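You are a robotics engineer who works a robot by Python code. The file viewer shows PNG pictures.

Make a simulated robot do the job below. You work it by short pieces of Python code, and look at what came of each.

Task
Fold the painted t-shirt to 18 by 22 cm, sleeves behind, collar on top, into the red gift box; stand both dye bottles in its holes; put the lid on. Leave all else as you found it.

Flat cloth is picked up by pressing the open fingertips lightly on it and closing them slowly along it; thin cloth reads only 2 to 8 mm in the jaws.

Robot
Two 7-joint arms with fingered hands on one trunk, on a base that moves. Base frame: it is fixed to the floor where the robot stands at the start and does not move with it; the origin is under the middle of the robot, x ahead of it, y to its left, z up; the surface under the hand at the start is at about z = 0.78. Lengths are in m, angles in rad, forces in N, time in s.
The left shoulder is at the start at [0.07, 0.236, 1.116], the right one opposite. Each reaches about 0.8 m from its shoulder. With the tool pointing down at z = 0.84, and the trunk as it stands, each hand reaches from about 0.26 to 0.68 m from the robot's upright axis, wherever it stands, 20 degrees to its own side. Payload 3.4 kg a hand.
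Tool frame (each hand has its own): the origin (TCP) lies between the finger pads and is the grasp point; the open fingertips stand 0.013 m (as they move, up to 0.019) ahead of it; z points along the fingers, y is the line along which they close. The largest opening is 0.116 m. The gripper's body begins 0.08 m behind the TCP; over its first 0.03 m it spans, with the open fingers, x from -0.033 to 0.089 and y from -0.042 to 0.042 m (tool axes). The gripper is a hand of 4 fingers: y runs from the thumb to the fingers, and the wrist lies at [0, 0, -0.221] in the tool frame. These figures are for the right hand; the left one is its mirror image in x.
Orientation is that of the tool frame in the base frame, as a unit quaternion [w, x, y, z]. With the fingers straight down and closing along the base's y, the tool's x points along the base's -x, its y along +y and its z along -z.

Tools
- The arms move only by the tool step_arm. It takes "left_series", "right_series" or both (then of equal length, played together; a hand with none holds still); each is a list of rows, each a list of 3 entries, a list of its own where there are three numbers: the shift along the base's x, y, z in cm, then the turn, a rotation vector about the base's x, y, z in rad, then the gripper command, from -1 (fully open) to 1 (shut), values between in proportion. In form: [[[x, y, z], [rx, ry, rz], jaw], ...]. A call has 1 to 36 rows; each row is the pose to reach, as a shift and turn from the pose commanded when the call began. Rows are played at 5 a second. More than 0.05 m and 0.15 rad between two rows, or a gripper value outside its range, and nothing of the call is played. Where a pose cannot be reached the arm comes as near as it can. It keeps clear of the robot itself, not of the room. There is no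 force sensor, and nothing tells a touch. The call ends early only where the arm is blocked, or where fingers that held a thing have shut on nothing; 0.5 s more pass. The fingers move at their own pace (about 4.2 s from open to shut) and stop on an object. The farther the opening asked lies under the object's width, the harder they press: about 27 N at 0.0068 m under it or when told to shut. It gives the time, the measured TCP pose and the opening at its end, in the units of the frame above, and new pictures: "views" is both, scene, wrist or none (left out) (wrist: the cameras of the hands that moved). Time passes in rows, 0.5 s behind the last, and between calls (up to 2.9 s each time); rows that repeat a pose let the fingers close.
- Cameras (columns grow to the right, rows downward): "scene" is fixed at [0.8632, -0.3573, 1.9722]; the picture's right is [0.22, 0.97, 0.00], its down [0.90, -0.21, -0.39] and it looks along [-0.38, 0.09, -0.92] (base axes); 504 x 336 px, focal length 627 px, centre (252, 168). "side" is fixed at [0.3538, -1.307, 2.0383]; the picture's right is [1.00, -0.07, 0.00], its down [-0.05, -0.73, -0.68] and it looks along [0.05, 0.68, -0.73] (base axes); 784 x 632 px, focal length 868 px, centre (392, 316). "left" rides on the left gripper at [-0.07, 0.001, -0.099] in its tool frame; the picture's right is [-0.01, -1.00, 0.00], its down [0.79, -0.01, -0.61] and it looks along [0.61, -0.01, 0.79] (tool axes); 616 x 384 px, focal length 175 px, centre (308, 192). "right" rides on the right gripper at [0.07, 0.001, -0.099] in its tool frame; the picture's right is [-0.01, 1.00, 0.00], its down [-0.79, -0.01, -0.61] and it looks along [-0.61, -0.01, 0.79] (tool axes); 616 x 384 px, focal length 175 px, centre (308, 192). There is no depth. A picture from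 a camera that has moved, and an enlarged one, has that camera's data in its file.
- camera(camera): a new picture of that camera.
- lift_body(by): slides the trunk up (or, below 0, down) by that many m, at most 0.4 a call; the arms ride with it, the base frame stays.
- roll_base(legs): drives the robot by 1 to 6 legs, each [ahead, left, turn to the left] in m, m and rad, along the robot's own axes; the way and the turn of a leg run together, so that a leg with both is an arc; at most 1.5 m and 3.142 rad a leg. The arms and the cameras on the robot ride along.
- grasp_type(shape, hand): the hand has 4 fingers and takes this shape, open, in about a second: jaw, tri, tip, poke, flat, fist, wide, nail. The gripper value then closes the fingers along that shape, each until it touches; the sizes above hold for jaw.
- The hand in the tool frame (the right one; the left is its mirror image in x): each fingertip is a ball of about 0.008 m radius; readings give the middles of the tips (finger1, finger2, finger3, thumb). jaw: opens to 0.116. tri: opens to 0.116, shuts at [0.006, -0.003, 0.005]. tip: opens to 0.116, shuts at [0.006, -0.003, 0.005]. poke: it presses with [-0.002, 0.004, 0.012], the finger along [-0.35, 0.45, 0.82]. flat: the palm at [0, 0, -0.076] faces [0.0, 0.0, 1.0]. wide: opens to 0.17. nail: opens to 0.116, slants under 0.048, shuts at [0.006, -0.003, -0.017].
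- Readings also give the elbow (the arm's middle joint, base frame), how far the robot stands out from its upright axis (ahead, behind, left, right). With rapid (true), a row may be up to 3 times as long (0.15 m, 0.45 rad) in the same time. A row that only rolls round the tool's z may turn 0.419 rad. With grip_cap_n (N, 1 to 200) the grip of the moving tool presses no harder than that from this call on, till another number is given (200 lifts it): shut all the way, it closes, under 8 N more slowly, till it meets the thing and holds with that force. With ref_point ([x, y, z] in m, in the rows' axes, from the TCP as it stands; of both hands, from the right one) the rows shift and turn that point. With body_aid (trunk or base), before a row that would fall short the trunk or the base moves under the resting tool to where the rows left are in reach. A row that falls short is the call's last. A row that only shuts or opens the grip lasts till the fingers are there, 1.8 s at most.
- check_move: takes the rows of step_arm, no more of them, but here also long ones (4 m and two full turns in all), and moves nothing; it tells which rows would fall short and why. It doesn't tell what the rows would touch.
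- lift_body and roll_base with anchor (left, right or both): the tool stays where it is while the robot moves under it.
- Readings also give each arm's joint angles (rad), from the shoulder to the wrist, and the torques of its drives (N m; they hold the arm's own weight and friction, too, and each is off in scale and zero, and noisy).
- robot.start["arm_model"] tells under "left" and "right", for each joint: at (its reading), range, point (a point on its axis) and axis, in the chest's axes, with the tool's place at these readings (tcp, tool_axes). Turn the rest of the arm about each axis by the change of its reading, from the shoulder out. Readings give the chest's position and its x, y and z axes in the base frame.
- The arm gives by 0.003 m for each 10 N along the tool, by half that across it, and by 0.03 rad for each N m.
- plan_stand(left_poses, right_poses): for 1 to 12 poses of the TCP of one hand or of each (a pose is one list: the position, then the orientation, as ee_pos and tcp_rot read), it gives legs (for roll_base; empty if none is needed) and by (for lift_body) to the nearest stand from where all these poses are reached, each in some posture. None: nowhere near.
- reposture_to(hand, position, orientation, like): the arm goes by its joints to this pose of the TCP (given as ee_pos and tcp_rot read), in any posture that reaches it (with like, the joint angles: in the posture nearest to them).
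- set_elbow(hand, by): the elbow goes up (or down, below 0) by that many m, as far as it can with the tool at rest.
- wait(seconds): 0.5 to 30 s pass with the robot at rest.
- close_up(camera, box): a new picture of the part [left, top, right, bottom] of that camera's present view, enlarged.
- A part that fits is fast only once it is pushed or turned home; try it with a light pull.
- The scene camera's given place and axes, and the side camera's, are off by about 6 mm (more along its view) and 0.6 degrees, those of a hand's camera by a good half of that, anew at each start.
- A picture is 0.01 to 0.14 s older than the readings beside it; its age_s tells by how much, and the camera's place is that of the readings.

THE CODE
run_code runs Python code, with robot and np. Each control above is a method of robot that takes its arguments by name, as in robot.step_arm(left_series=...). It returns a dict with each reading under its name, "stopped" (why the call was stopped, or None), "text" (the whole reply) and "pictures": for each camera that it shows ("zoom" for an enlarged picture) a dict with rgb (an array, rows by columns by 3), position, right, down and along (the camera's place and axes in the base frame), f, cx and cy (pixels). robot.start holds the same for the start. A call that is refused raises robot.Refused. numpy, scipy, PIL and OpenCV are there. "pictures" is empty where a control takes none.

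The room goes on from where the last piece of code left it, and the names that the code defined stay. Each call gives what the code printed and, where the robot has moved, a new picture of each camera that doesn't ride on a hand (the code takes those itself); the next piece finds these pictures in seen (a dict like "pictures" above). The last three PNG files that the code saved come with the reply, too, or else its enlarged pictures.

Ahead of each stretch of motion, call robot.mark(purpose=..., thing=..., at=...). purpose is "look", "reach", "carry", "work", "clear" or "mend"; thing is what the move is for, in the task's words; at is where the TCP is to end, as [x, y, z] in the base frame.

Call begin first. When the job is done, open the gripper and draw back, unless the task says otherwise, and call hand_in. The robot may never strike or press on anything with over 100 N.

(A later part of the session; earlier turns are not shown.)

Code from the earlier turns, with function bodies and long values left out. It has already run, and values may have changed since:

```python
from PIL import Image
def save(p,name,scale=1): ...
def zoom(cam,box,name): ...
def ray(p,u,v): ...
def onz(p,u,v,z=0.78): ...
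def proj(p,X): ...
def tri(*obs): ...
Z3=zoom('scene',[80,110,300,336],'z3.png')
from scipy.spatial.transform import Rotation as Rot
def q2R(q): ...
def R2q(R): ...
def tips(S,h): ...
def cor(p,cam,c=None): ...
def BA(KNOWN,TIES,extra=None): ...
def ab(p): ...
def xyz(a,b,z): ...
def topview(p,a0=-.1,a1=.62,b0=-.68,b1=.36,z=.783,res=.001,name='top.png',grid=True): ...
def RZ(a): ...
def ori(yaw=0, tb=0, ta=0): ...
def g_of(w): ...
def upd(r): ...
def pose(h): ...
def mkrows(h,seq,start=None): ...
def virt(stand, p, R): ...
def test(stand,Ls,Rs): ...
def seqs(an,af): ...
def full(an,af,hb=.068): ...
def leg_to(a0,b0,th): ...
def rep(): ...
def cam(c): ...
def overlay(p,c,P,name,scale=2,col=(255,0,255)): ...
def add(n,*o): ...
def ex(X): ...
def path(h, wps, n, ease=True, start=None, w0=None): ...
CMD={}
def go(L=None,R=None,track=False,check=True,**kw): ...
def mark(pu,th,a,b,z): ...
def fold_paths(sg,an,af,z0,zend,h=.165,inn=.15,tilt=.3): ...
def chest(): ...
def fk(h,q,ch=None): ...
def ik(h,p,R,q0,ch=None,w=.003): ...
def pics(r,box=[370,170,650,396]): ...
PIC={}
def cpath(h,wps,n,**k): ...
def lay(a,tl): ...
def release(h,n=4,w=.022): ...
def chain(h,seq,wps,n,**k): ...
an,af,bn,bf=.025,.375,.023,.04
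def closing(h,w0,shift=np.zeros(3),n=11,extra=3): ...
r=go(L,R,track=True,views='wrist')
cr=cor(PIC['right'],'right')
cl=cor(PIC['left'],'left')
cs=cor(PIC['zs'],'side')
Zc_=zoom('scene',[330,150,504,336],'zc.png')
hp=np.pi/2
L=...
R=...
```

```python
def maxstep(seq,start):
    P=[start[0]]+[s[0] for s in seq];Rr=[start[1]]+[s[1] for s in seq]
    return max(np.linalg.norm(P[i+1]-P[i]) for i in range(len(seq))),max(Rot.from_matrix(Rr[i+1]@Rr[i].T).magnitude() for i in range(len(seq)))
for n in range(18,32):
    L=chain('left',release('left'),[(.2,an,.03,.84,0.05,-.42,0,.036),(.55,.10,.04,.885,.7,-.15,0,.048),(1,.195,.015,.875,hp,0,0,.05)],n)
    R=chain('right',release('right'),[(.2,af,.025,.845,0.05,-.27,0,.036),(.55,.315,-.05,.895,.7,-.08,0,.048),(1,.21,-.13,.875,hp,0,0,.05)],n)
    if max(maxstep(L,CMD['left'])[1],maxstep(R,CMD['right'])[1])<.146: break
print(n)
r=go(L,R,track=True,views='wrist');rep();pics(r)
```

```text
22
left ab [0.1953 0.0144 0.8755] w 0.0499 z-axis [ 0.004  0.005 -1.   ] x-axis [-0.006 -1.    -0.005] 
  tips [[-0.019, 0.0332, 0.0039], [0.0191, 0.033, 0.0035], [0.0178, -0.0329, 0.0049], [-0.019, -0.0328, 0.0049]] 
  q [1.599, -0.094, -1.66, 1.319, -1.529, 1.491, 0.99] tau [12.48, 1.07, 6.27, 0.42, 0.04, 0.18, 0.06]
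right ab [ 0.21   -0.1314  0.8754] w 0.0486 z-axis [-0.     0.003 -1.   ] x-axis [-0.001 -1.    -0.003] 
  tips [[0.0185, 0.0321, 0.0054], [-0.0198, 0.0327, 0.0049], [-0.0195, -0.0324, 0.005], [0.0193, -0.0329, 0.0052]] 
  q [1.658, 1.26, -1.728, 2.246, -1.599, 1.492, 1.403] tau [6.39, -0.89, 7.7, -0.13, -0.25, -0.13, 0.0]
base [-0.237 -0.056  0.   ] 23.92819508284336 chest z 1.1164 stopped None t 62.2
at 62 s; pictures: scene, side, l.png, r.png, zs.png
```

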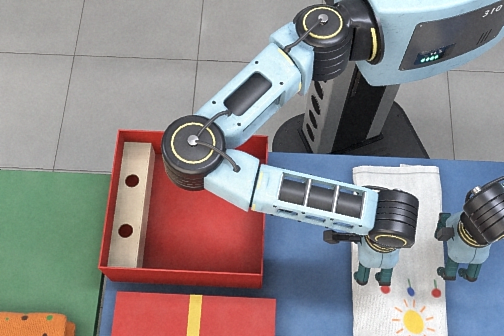

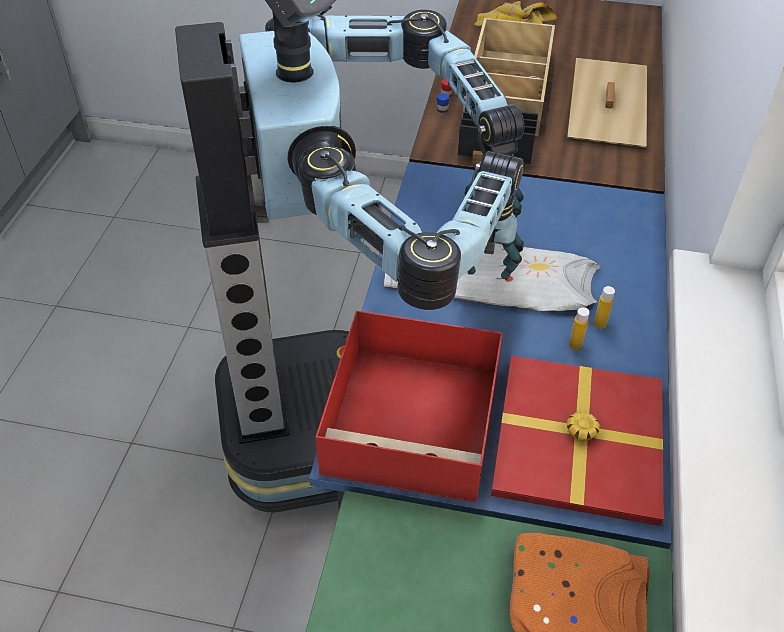

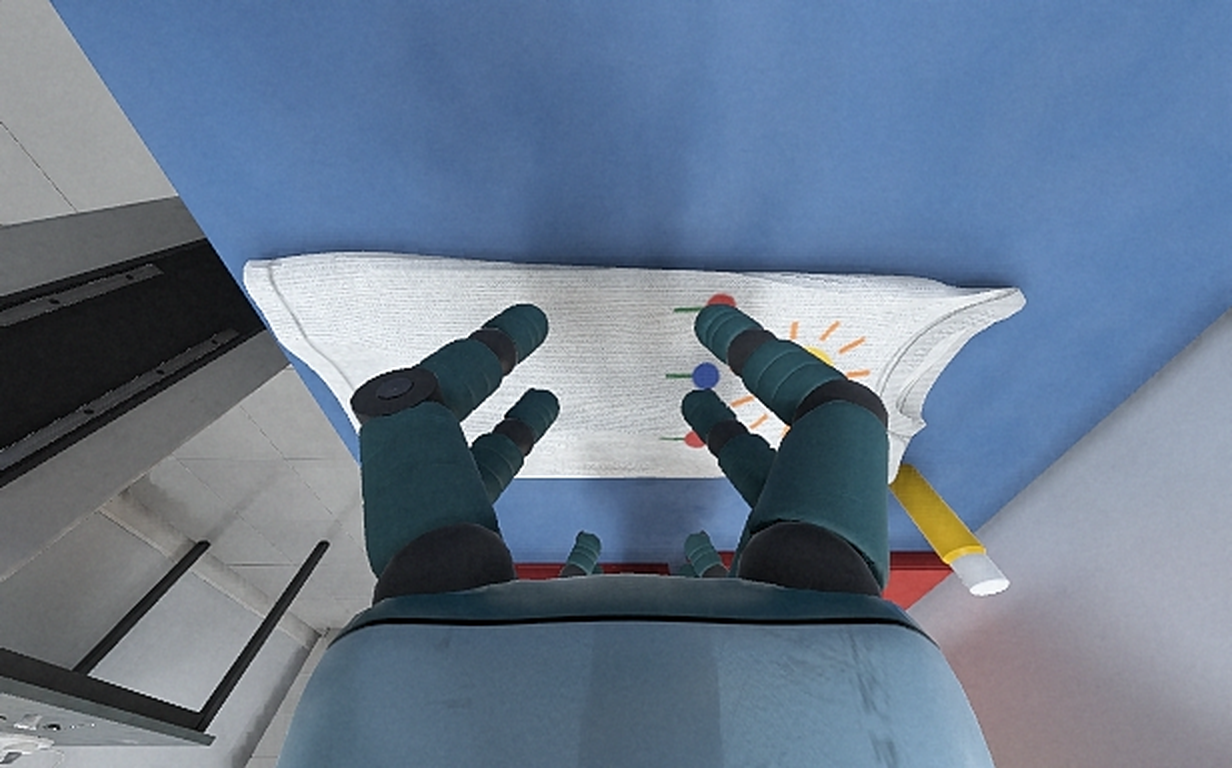

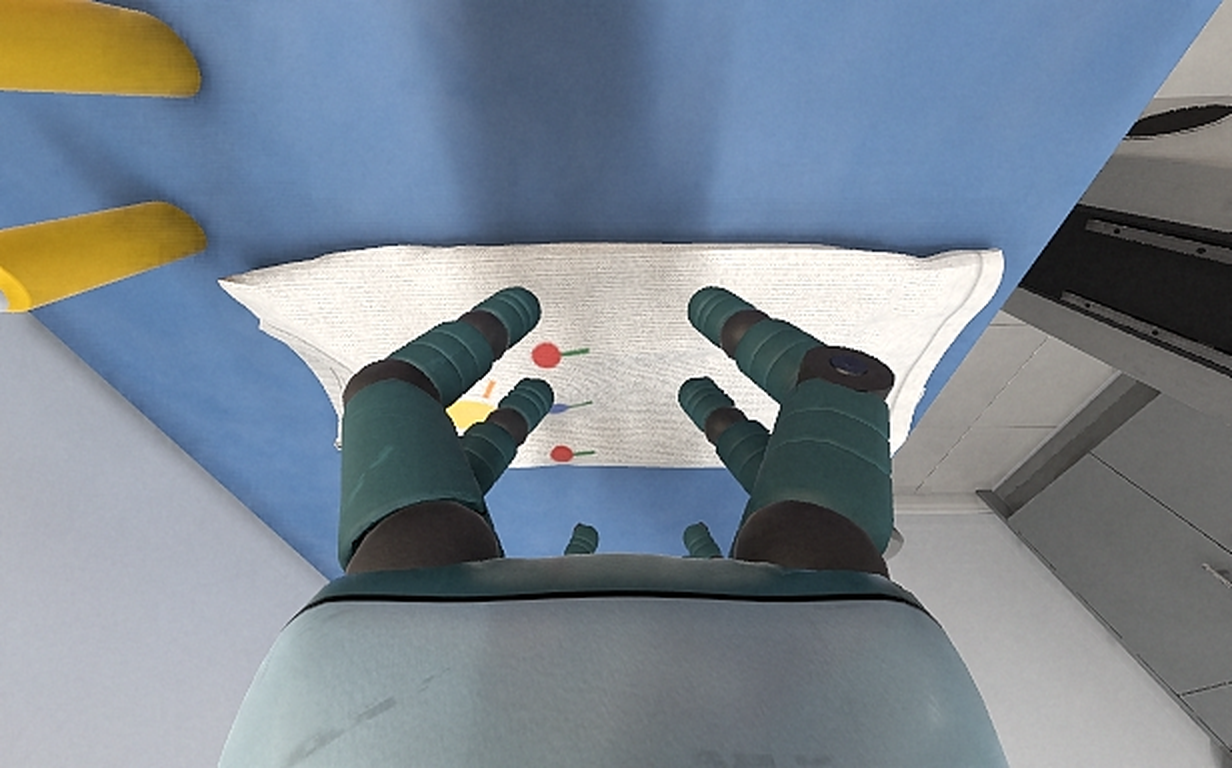

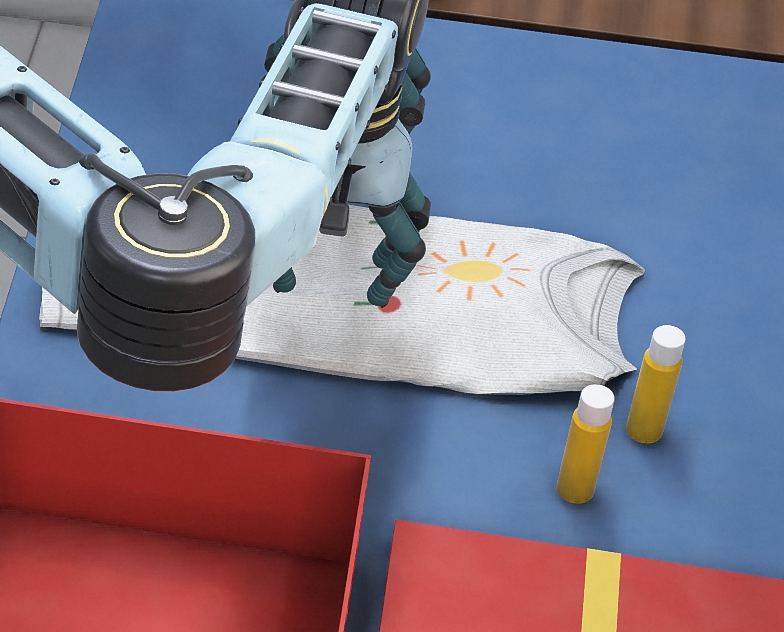

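```python
cr=cor(PIC['right'],'right');cl=cor(PIC['left'],'left');cs=cor(PIC['zs'],'side')
Zc_=zoom('scene',[330,150,504,336],'zc.png');cc=cor(Zc_,'scene')
for n,o in dict(flL=[(cl,721/2,301/2),(cr,562/2,454/2)],flB=[(cl,706/2,376/2),(cr,560/2,409/2)],flR=[(cl,696/2,439/2),(cr,546/2,355/2),(cs,389,304)],neckR=[(cl,925/2,426/2),(cr,218/2,281/2),(cs,636,370)],neckL=[(cl,1026/2,302/2),(cs,645,272)]).items():
    t=tri(*o);print(n,ab(t[0]),t[1])
for z_ in(.785,.795,.805):
    print(z_,'L edge',ab(onz(cl,620/2,266/2,z_)),ab(onz(cr,620/2,467/2,z_)),'R edge',ab(onz(cl,620/2,478/2,z_)),ab(onz(cr,620/2,242/2,z_)))
    print('   hem',ab(onz(cl,245/2,263/2,z_)),ab(onz(cr,1003/2,251/2,z_)))
a1=topview(cor(Zc_,'scene'),-.05,.47,-.2,.08,z=.797,res=.0007,name=None)
a2=topview(cl,-.05,.47,-.2,.08,z=.797,res=.0007,name=None)
a3=topview(cr,-.05,.47,-.2,.08,z=.797,res=.0007,name=None)
Image.fromarray(np.hstack([a1,a2,a3])).save('top.png')
```

```text
flL [0.2515 0.0088 0.7931] [array([0.7, 0. ]), array([ 0.4, -0.1])]
flB [ 0.2488 -0.0404  0.7961] [array([-0.4, -0. ]), array([-0.3,  0.1])]
flR [ 0.2494 -0.0899  0.8035] [array([0.9, 0.1]), array([ 1. , -0.2]), array([-0.2, -0.1])]
neckR [ 0.4351 -0.1118  0.7807] [array([-0.9,  5.6]), array([10.4, 11.9]), array([ 5.1, 14.2])]
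neckL [0.4334 0.0033 0.7834] [array([ 0.1, -0. ]), array([-0.1,  0.1])]
0.785 L edge [0.1945 0.0258 0.785 ] [0.2067 0.0353 0.785 ] R edge [ 0.1951 -0.1562  0.785 ] [ 0.2071 -0.1479  0.785 ]
   hem [-0.0094  0.0281  0.785 ] [ 0.0013 -0.142   0.785 ]
0.795 L edge [0.1944 0.0291 0.795 ] [0.2068 0.0229 0.795 ] R edge [ 0.195  -0.1434  0.795 ] [ 0.2073 -0.1506  0.795 ]
   hem [0.0011 0.0313 0.795 ] [ 0.0122 -0.1451  0.795 ]
0.805 L edge [0.1943 0.0324 0.805 ] [0.207  0.0106 0.805 ] R edge [ 0.1949 -0.1306  0.805 ] [ 0.2074 -0.1534  0.805 ]
   hem [0.0116 0.0345 0.805 ] [ 0.0231 -0.1482  0.805 ]
at 62 s; pictures: zc.png, top.png
```

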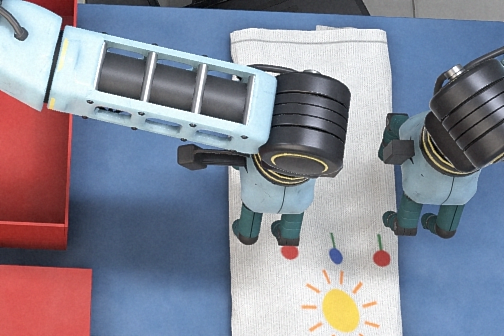

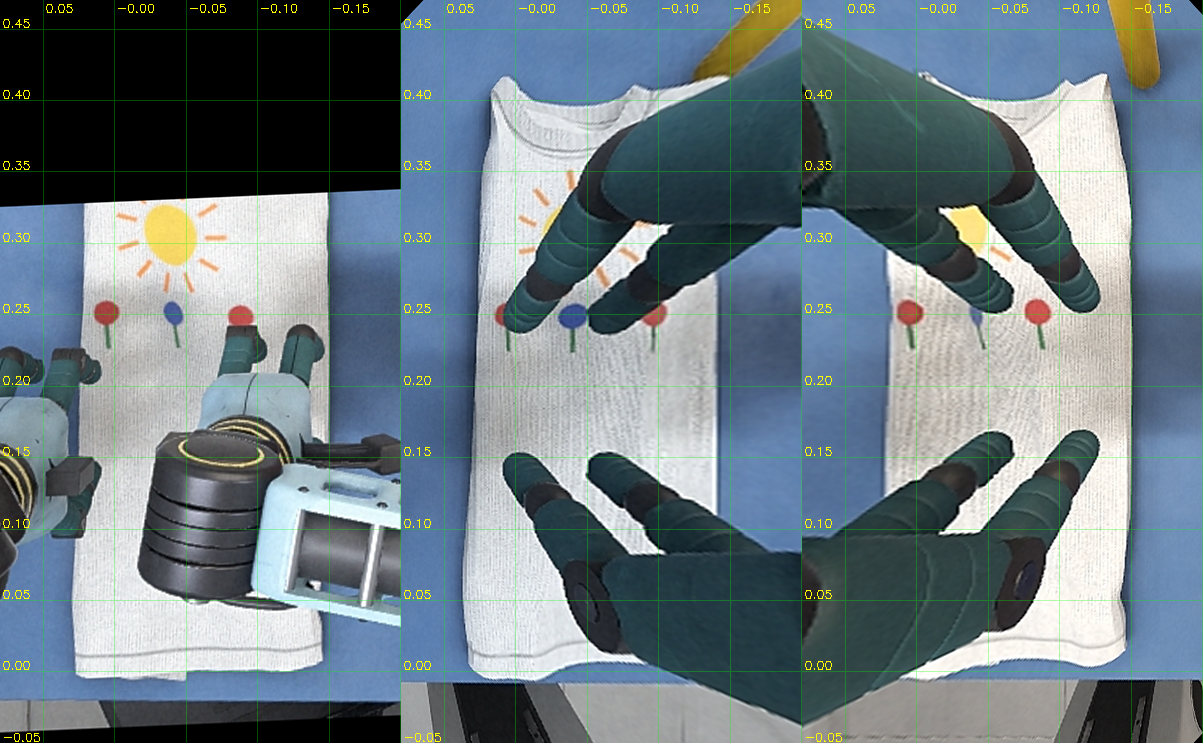

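```python
am=.206;bl,br=-.001,-.122
mark('reach','painted t-shirt',am,br,.798)
L=path('left',[(.6,am,bl,.822,hp,0,0,.05),(1,am,bl,.7962,hp,0,0,.05)],8)
R=path('right',[(.6,am,br,.822,hp,0,0,.05),(1,am,br,.7975,hp,0,0,.05)],8)
print(robot.check_move(left_series=mkrows('left',L+[(xyz(am+.02,bl,1.03),ori(hp),0)]),right_series=mkrows('right',R+[(xyz(am+.02,br,1.03),ori(hp),0)]))['text'][:300])
r=go(L,R,views='wrist');rep();pics(r)
```

```text
every row is in reach
left fingertips at the last pose, as now bent (base frame): [[0.655, 0.053, 1.026], [0.645, 0.016, 1.026], [0.709, -0.001, 1.025], [0.719, 0.036, 1.025]]
right fingertips at the last pose, as now bent (base frame): [[0.615, -0.101, 1.025], [0.624, -0.064, 1.025], [0.688, -0.081
left ab [ 0.2059 -0.0008  0.7971] w 0.0501 z-axis [-0.004 -0.002 -1.   ] x-axis [ 0.001 -1.     0.002] 
  tips [[-0.019, 0.0332, 0.0039], [0.0191, 0.033, 0.0035], [0.0178, -0.0329, 0.0049], [-0.019, -0.0328, 0.0049]] 
  q [1.471, -0.204, -1.782, 1.136, -1.578, 1.358, 0.937] tau [10.4, -0.33, 4.48, 0.46, 0.11, 0.06, 0.01]
right ab [ 0.2061 -0.1214  0.7986] w 0.0493 z-axis [ 0.002  0.003 -1.   ] x-axis [-0.001 -1.    -0.003] 
  tips [[0.0186, 0.032, 0.0043], [-0.0198, 0.0327, 0.0049], [-0.0195, -0.0324, 0.005], [0.0193, -0.0329, 0.0052]] 
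  q [1.543, 1.176, -1.871, 2.187, -1.775, 1.309, 1.454] tau [5.75, 0.67, 6.39, 0.25, -0.13, 0.0, -0.08]
base [-0.2371 -0.0559  0.    ] 23.92819508284336 chest z 1.1161 stopped None t 64.4
at 65 s; pictures: scene, side, l.png, r.png, zs.png
```

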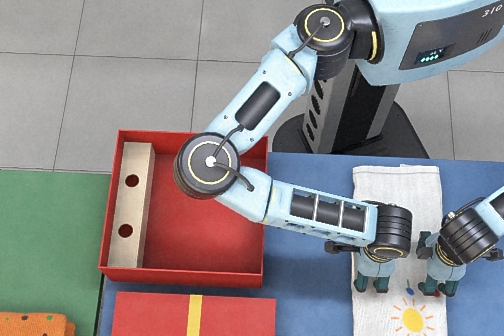

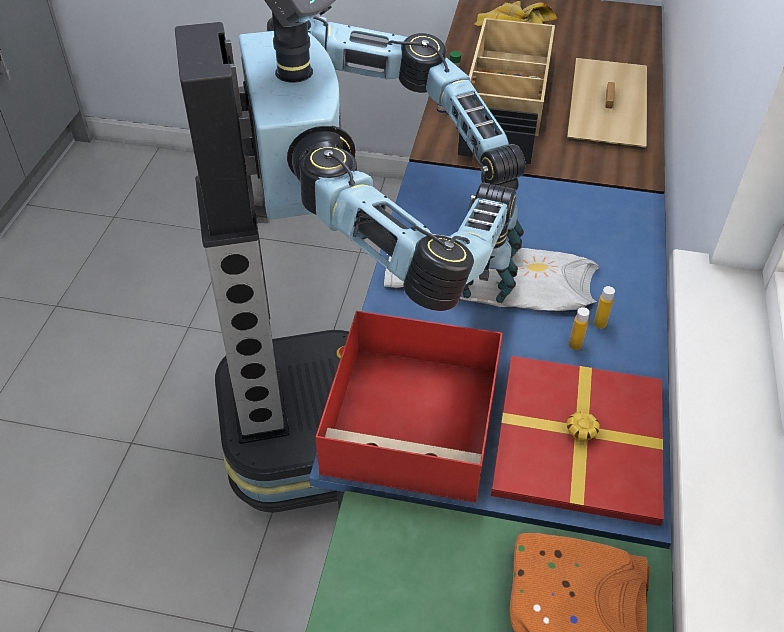

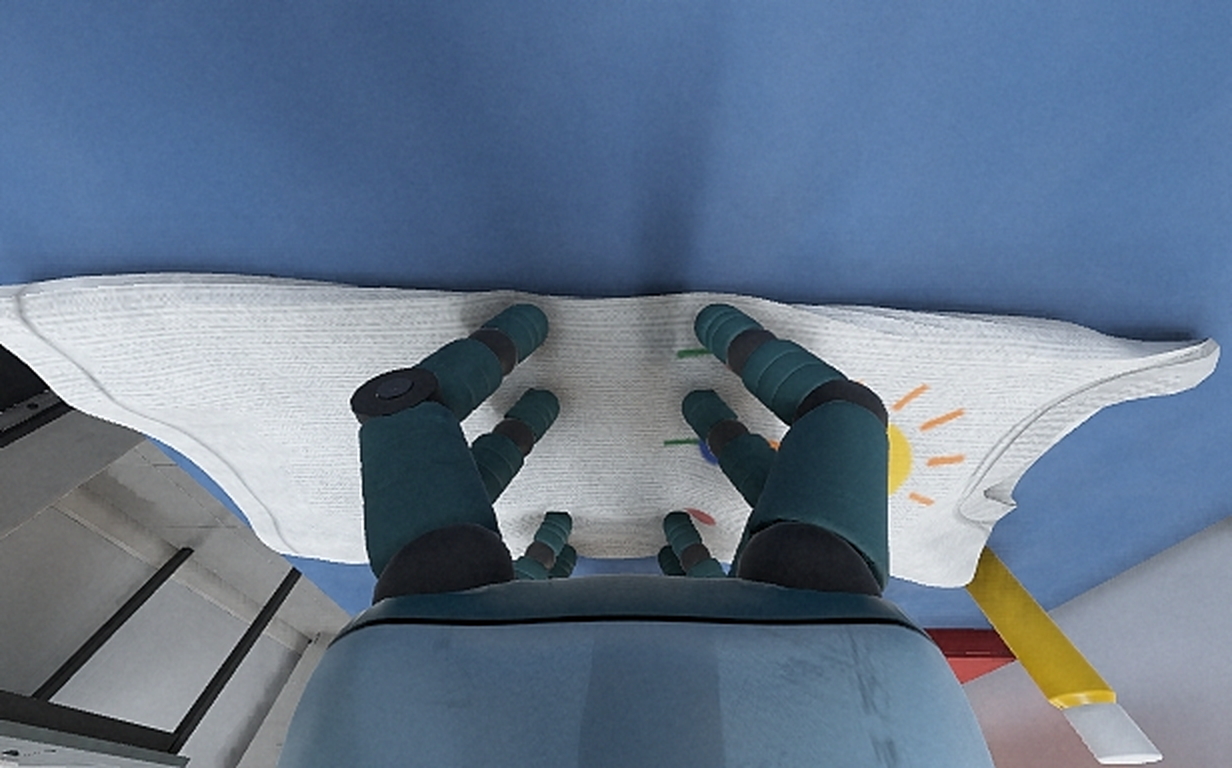

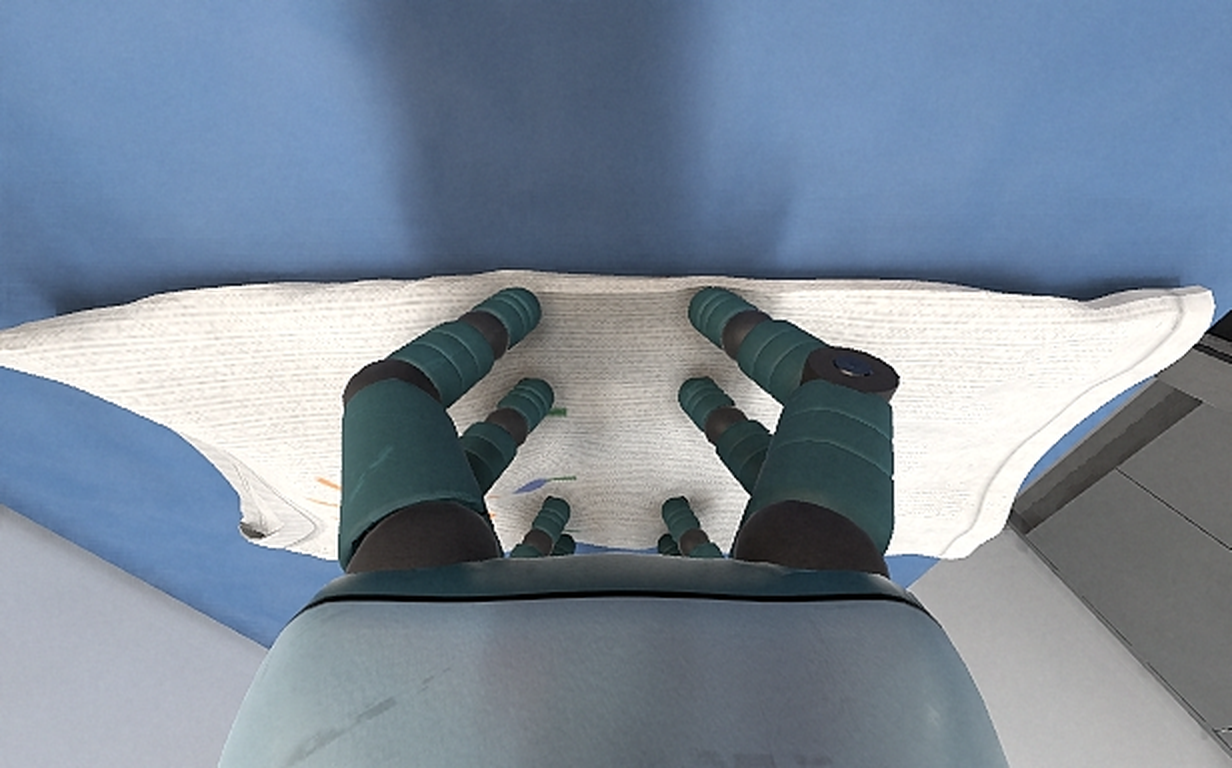

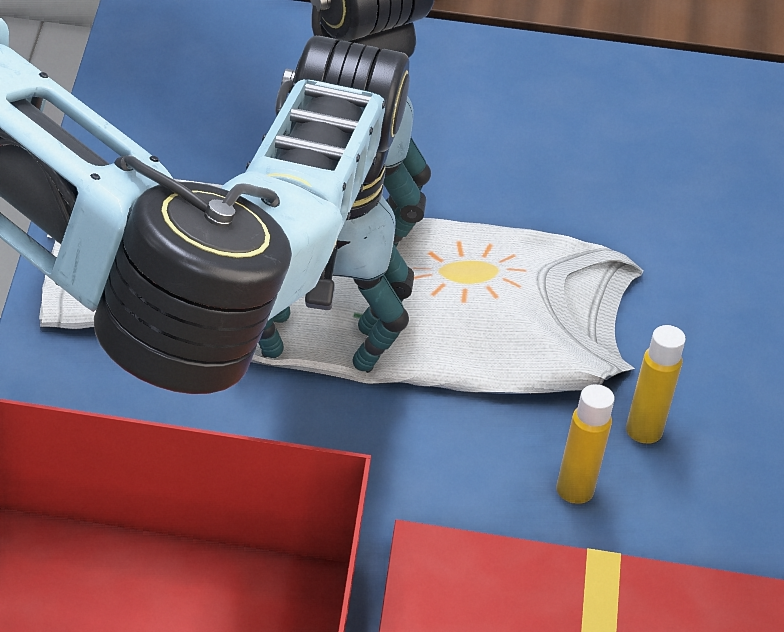

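```python
mark('work','painted t-shirt',am,br,.796)
def closing2(h,w0,dz,n=12,extra=3):
    p,R=CMD[h];return [(p+np.array([0,0,dz])*min(1,(i+1)/3),R,g_of(w)) for i,w in enumerate(list(np.linspace(w0,0,n+1)[1:])+[0]*extra)]
r=go(closing2('left',.05,-.0012),closing2('right',.05,-.0015),track=True,views='wrist');rep();pics(r)
```

```text
left ab [ 0.2057 -0.0009  0.7955] w 0.0133 z-axis [-0.006 -0.001 -1.   ] x-axis [ 0.001 -1.     0.001] 
  tips [[-0.0187, 0.0068, 0.0027], [0.0186, 0.0088, 0.0033], [0.0185, -0.0088, 0.0024], [-0.019, -0.0095, 0.0021]] 
  q [1.47, -0.204, -1.784, 1.136, -1.58, 1.356, 0.937] tau [11.16, -0.12, 4.85, 0.4, -0.06, 0.14, 0.01]
right ab [ 0.2061 -0.1213  0.7966] w 0.0122 z-axis [-0.     0.003 -1.   ] x-axis [-0.001 -1.    -0.003] 
  tips [[0.0192, 0.0066, 0.002], [-0.0184, 0.0093, 0.0031], [-0.019, -0.0096, 0.0015], [0.0178, -0.0104, 0.0023]] 
  q [1.539, 1.175, -1.873, 2.185, -1.778, 1.306, 1.456] tau [6.55, 0.44, 7.24, 0.53, -0.11, 0.1, -0.05]
base [-0.237 -0.056  0.   ] 23.92819508284336 chest z 1.116 stopped None t 71.5
at 72 s; pictures: scene, side, l.png, r.png, zs.png
```

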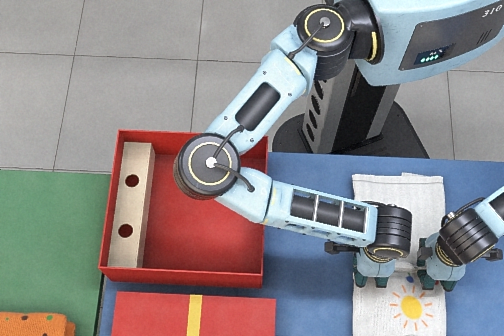

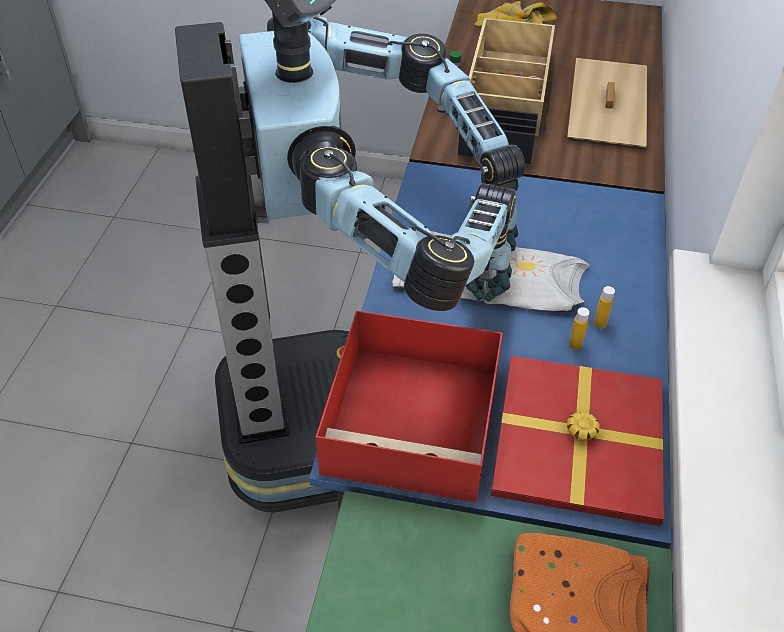

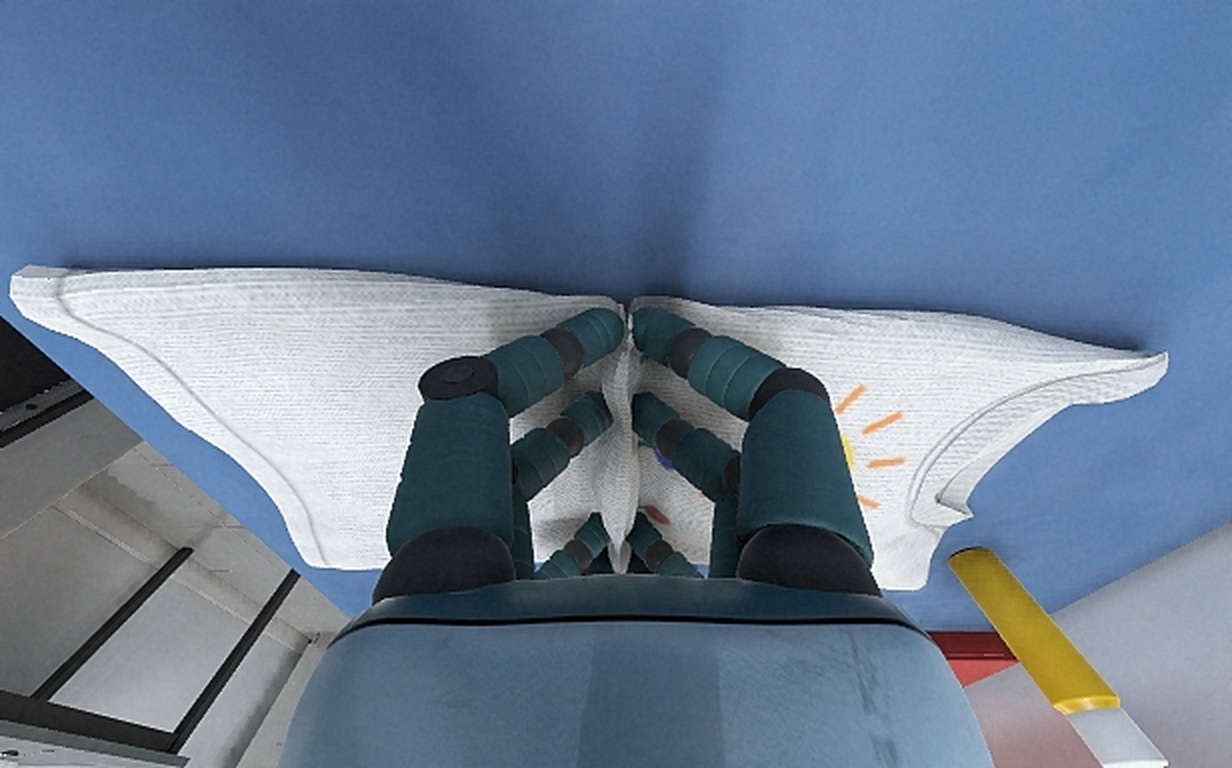

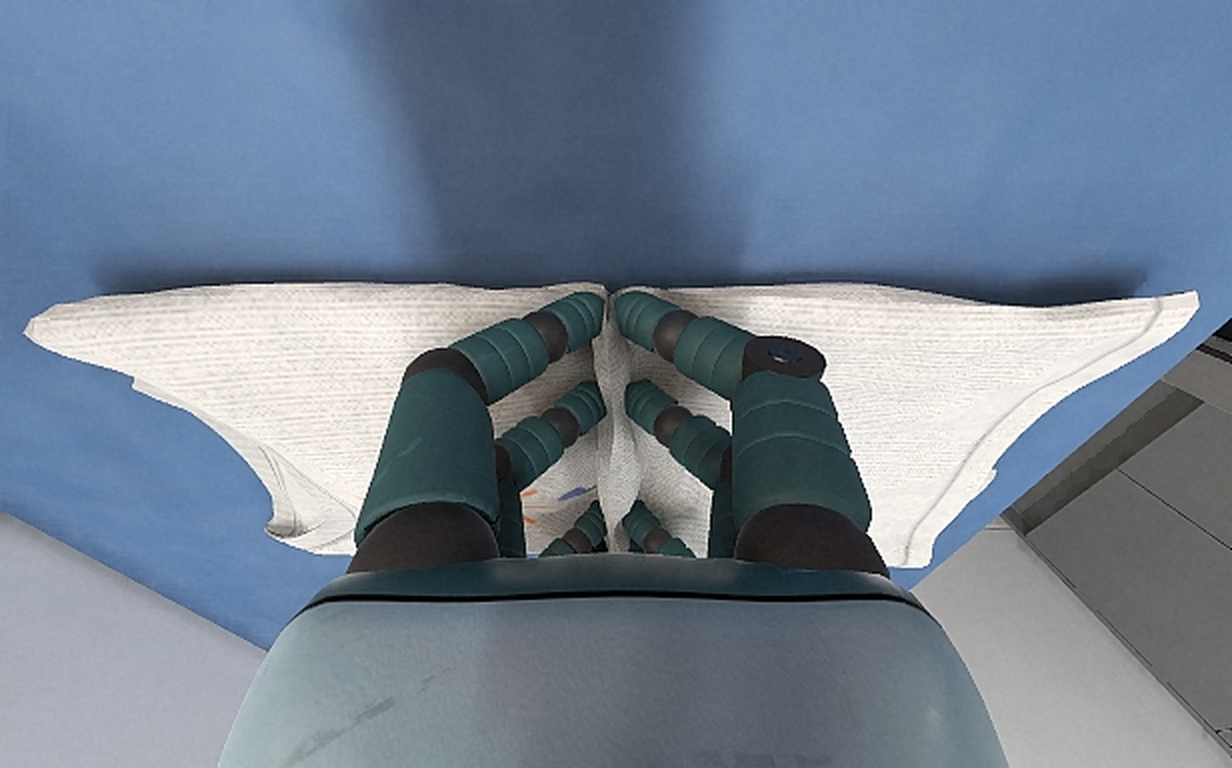

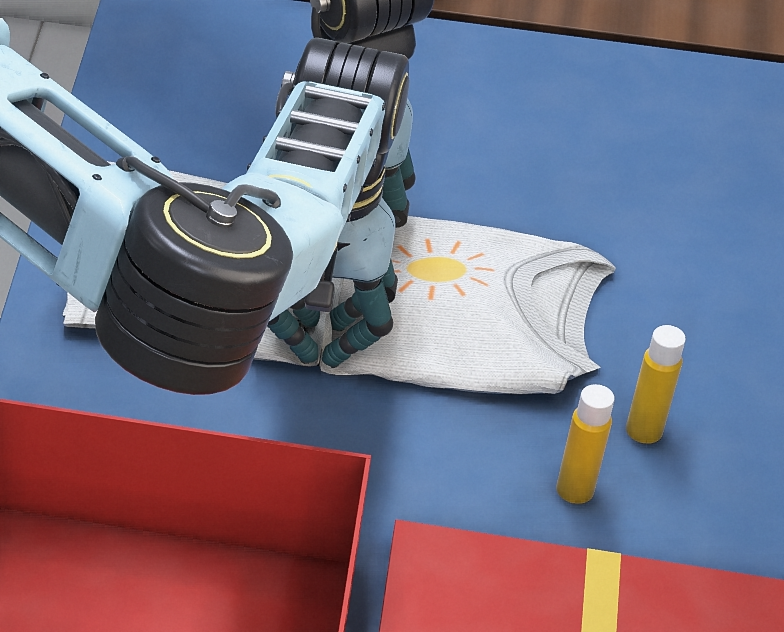

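```python
mark('work','painted t-shirt',am,br,1.02)
L=cpath('left',[(1,am,bl+.002,1.02,hp,0,0,0)],16)
R=cpath('right',[(1,am,br-.002,1.02,hp,0,0,0)],16)
r=go(L,R,track=True,views='wrist');rep();pics(r,[370,130,650,356])
```

```text
left ab [0.206  0.0002 1.0196] w 0.0131 z-axis [-0.006 -0.001 -1.   ] x-axis [ 0.001 -1.     0.001] 
  tips [[-0.0187, 0.0068, 0.0027], [0.0186, 0.0088, 0.0033], [0.0188, -0.008, 0.0023], [-0.019, -0.0095, 0.0021]] 
  q [1.843, -0.197, -1.477, 1.1, -1.347, 1.726, 0.911] tau [12.28, 3.24, 5.48, -0.3, 0.01, 0.28, 0.05]
right ab [ 0.2067 -0.1239  1.0197] w 0.0122 z-axis [-0.     0.003 -1.   ] x-axis [-0.001 -1.    -0.003] 
  tips [[0.0192, 0.0066, 0.002], [-0.0184, 0.0093, 0.0031], [-0.019, -0.0096, 0.0015], [0.0178, -0.0104, 0.0023]] 
  q [1.93, 1.175, -1.529, 2.147, -1.248, 1.799, 1.431] tau [7.23, -2.39, 8.13, -1.33, -0.06, 0.18, -0.04]
base [-0.237 -0.056  0.   ] 23.92819508284336 chest z 1.1164 stopped None t 75.3
at 76 s; pictures: scene, side, l.png, r.png, zs.png
```

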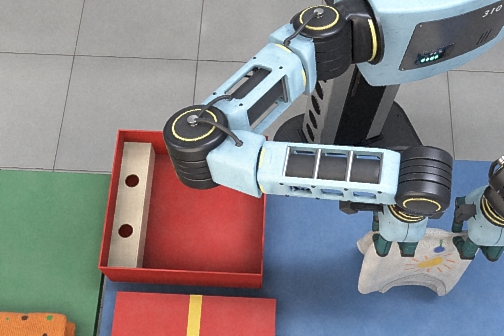

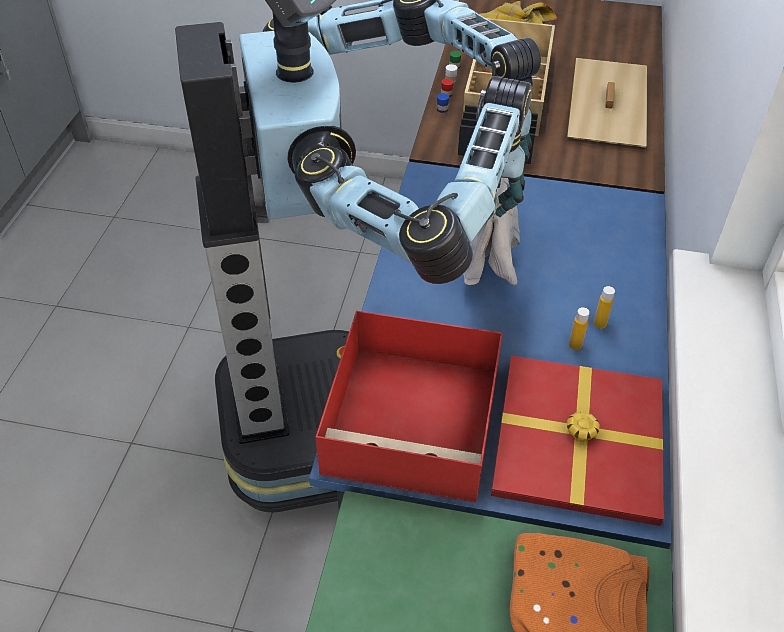

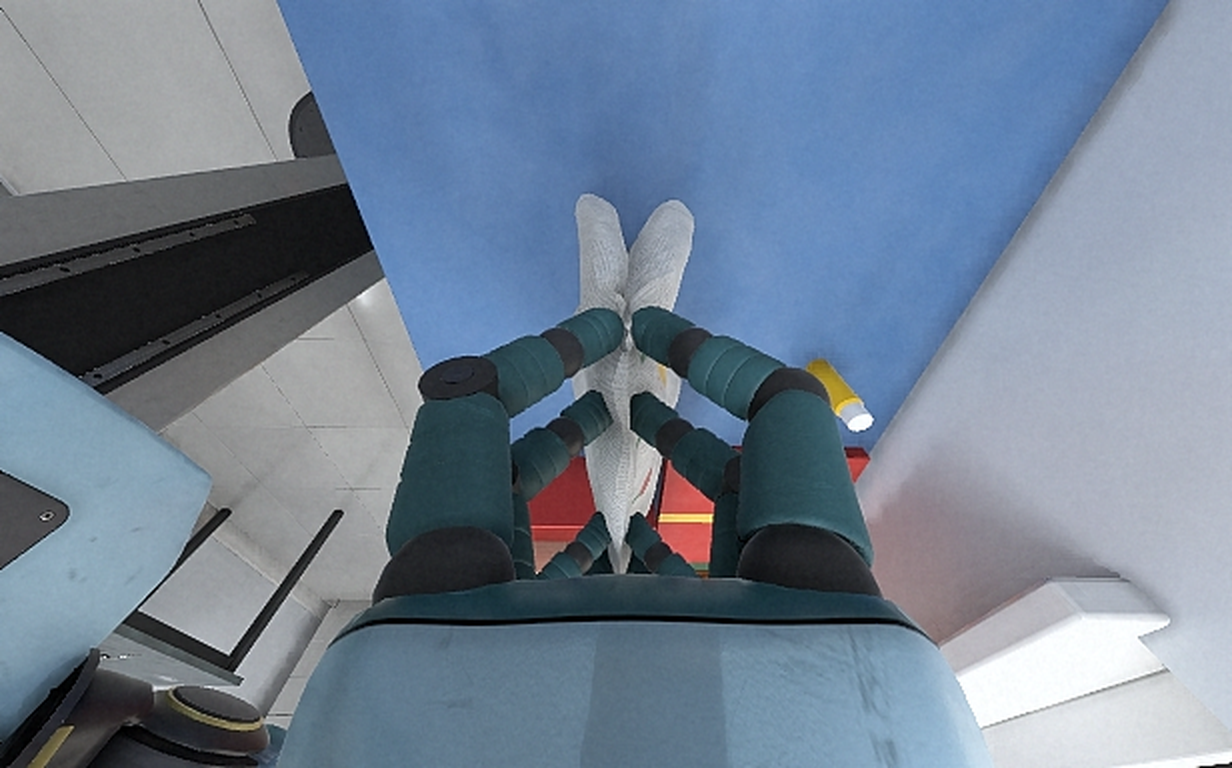

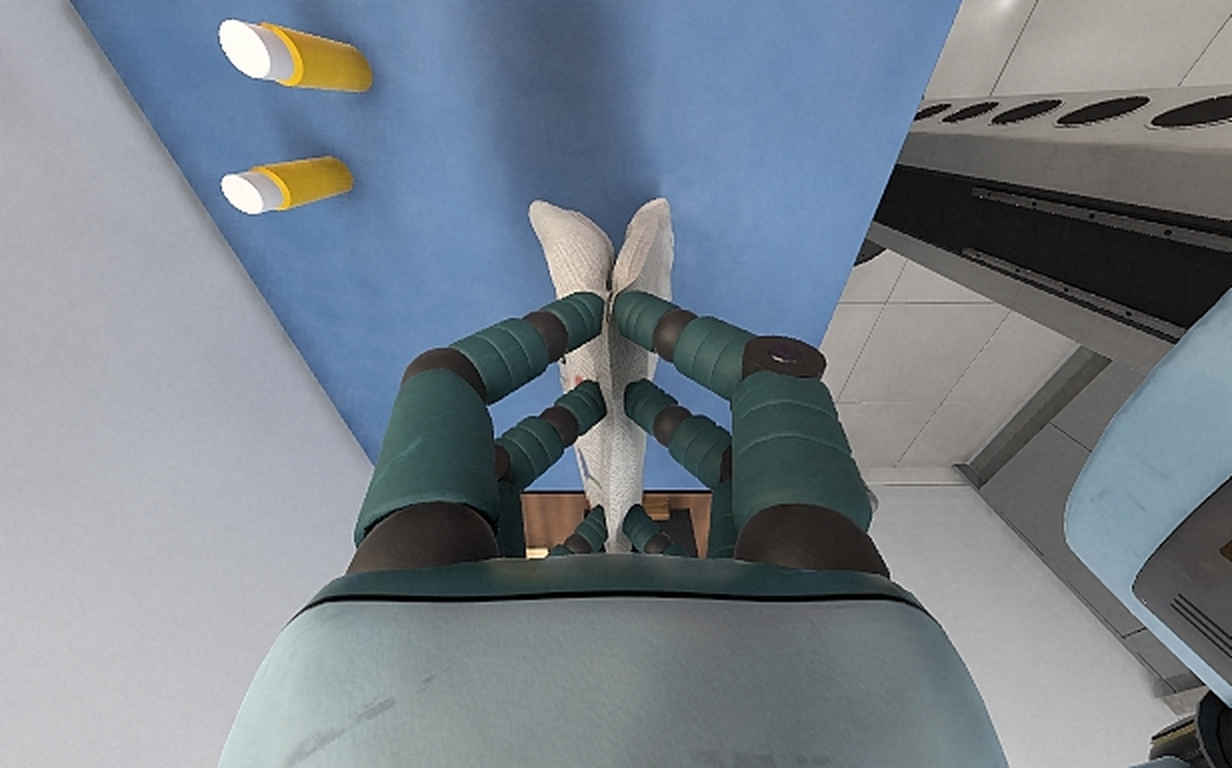

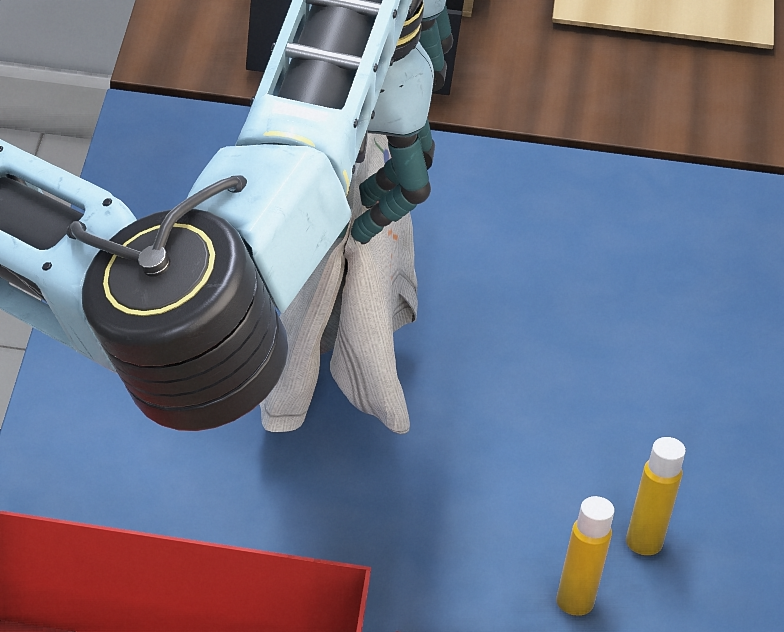

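```python
cr=cor(PIC['right'],'right');cl=cor(PIC['left'],'left');cs=cor(PIC['zs'],'side')
Zc_=zoom('scene',[340,190,504,310],'zc.png');save(Zc_,'zc.png',2.5);cc=cor(Zc_,'scene')
for n,o in dict(shR=[(cr,537/2,201/2),(cs,402,432)],hemR=[(cr,661/2,199/2),(cs,270,431)]).items():
    t=tri(*o);print(n,ab(t[0]),t[1])
for z_ in(.80,.82,.84): print(z_,ab(onz(cl,588/2,194/2,z_)),ab(onz(cl,675/2,200/2,z_)))
c3=cor(Z3,'scene')
print('insert top',[ab(onz(c3,u,v,.8377)) for u,v in[(194,49),(173,235),(155,48),(131,233)]])
print('holes',[ab(onz(c3,u,v,.8377)) for u,v in[(166,104.5),(156,179.5)]])
Zh=zoom('scene',[95,215,175,290],'zh.png');save(Zh,'zh.png',2)
```

```text
shR [ 0.261  -0.1451  0.8432] [array([ 0.4, -0.1]), array([ 0.9, -0.2])]
hemR [ 0.1696 -0.142   0.8224] [array([0.7, 0.1]), array([1.5, 0.4])]
0.8 [0.1782 0.0262 0.8   ] [0.2495 0.0221 0.8   ]
0.82 [0.1798 0.0293 0.82  ] [0.2466 0.0255 0.82  ]
0.84 [0.1814 0.0324 0.84  ] [0.2437 0.0288 0.84  ]
insert top [array([-0.0123, -0.5471,  0.8377]), array([ 0.2381, -0.5462,  0.8377]), array([-0.0115, -0.5989,  0.8377]), array([ 0.2379, -0.5979,  0.8377])]
holes [array([ 0.0679, -0.5749,  0.8377]), array([ 0.1688, -0.5755,  0.8377])]
at 77 s; pictures: zc.png, zh.png
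```

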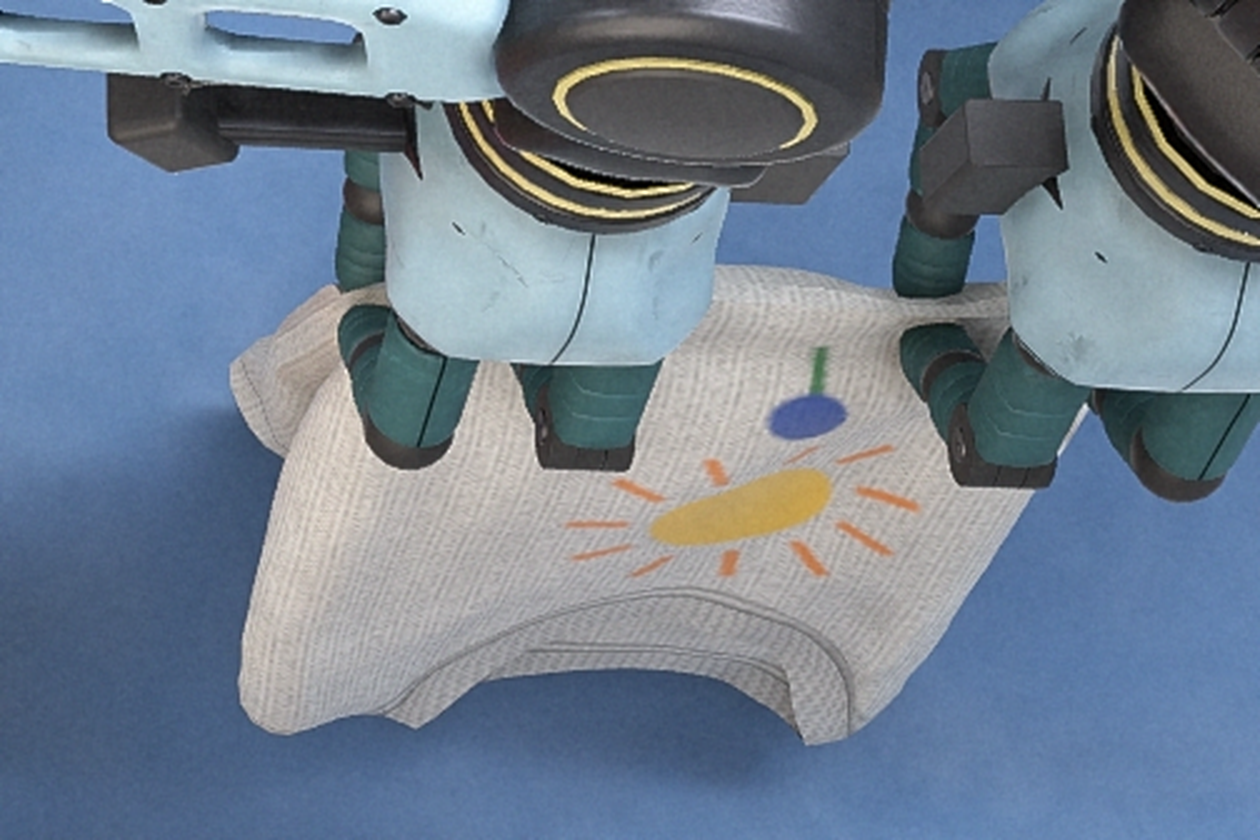

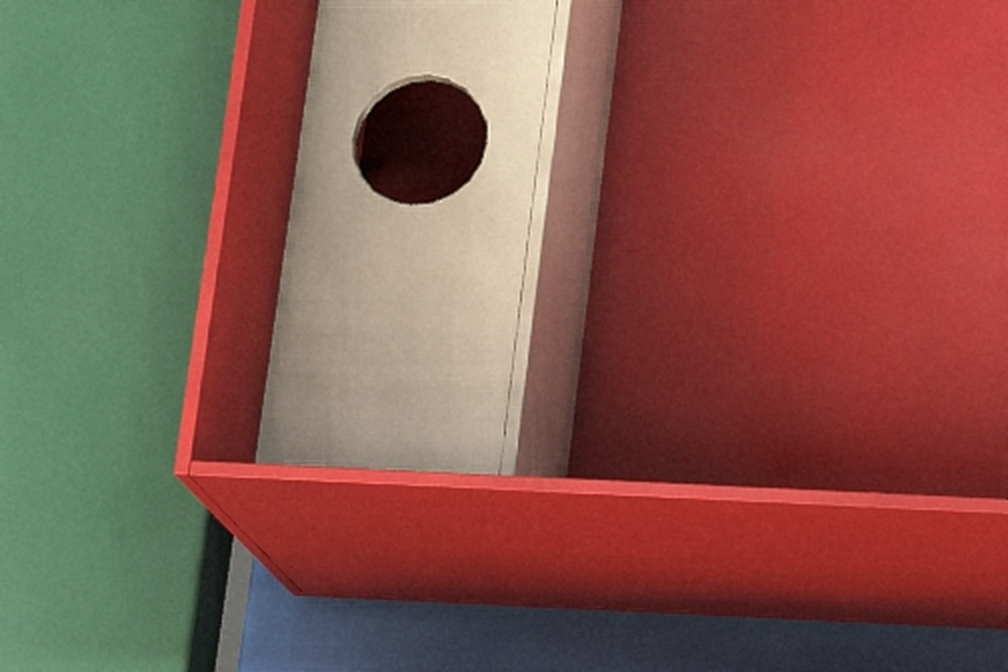

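```python
BC=-.4345;HS=.0625
drape=[(.30,1.115,.3),(.295,1.052,.35),(.205,1.008,.4),(.135,.952,.25),(.078,.89,-.05),(.042,.85,-.38),(.03,.84,-.5)]
def testb(st,dz):
    Ls=[(a,BC+HS,z-dz,hp,0,t) for a,z,t in drape];Rs=[(a,BC-HS,z-dz,hp,0,t) for a,z,t in drape]
    return test((st[0],st[1],np.radians(st[2])),Ls,Rs).split('\nleft fingertips')[0]
for st in[(-.235,-.31,10),(-.245,-.32,10),(-.235,-.33,8),(-.235,-.35,10),(-.235,-.30,12)]:
    for dz in(.11,.06): print(st,dz,testb(st,dz))
```

```text
(-0.235, -0.31, 10) 0.11 right hand would fall short: row 4, 5 (row 4: joint 4 at its end (1 is at the shoulder); short by 0.069 m and 0.105 rad; another posture of the arm reaches the last pose; with body_aid the robot looks for a place from which the rows are in reach)
(-0.235, -0.31, 10) 0.06 right hand would fall short: row 4, 5, 6 (row 4: joint 4 at its end (1 is at the shoulder); short by 0.069 m and 0.105 rad; another posture of the arm reaches the last pose; with body_aid the robot looks for a place from which the rows are in reach)
(-0.245, -0.32, 10) 0.11 right hand would fall short: row 4, 5 (row 4: joint 4 at its end (1 is at the shoulder); short by 0.035 m and 0.052 rad; another posture of the arm reaches the last pose; with body_aid the robot looks for a place from which the rows are in reach)
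(-0.245, -0.32, 10) 0.06 right hand would fall short: row 4, 5 (row 4: joint 4 at its end (1 is at the shoulder); short by 0.045 m and 0.07 rad; another posture of the arm reaches the last pose; with body_aid the robot looks for a place from which the rows are in reach)
(-0.235, -0.33, 8) 0.11 right hand would fall short: row 4, 5 (row 4: joint 4 at its end (1 is at the shoulder); short by 0.035 m and 0.052 rad; another posture of the arm reaches the last pose; with body_aid the robot looks for a place from which the rows are in reach)
(-0.235, -0.33, 8) 0.06 right hand would fall short: row 4, 5 (row 4: joint 4 at its end (1 is at the shoulder); short by 0.043 m and 0.07 rad; another posture of the arm reaches the last pose; with body_aid the robot looks for a place from which the rows are in reach)
(-0.235, -0.35, 10) 0.11 right hand would fall short: row 4, 5 (row 4: joint 4 at its end (1 is at the shoulder); short by 0.044 m and 0.07 rad; another posture of the arm reaches the last pose; with body_aid the robot looks for a place from which the rows are in reach)
(-0.235, -0.35, 10) 0.06 right hand would fall short: row 4, 5 (row 4: joint 4 at its end (1 is at the shoulder); short by 0.05 m and 0.07 rad; another posture of the arm reaches the last pose; with body_aid the robot looks for a place from which the rows are in reach)
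(-0.235, -0.3, 12) 0.11 left hand would fall short: row 1 (row 1: the arm would meet the robot's body; short by 0.004 m and 0.017 rad; another posture of the arm reaches the last pose; with body_aid the robot looks for a place from which the rows are in reach)
right hand would fall short: row 4, 5 (row 4: joint 4 at its end (1 is at the shoulder); short by 0.091 m and 0.14 rad; another posture of the arm reaches the last pose; with body_aid the robot looks for a place from which the rows are in reach)
(-0.235, -0.3, 12) 0.06 left hand would fall short: row 1 (row 1: joint 2 at its end (1 is at the shoulder); short by 0.023 m and 0.087 rad; another posture of the arm reaches the last pose; with body_aid the robot looks for a place from which the rows are in reach)
right hand would fall short: row 4, 5, 6 (row 4: joint 4 at its end (1 is at the shoulder); short by 0.088 m and 0.14 rad; another posture of the arm reaches the last pose; with body_aid the robot looks for a place from which the rows are in reach)
at 77 s; pictures: scene, side
```

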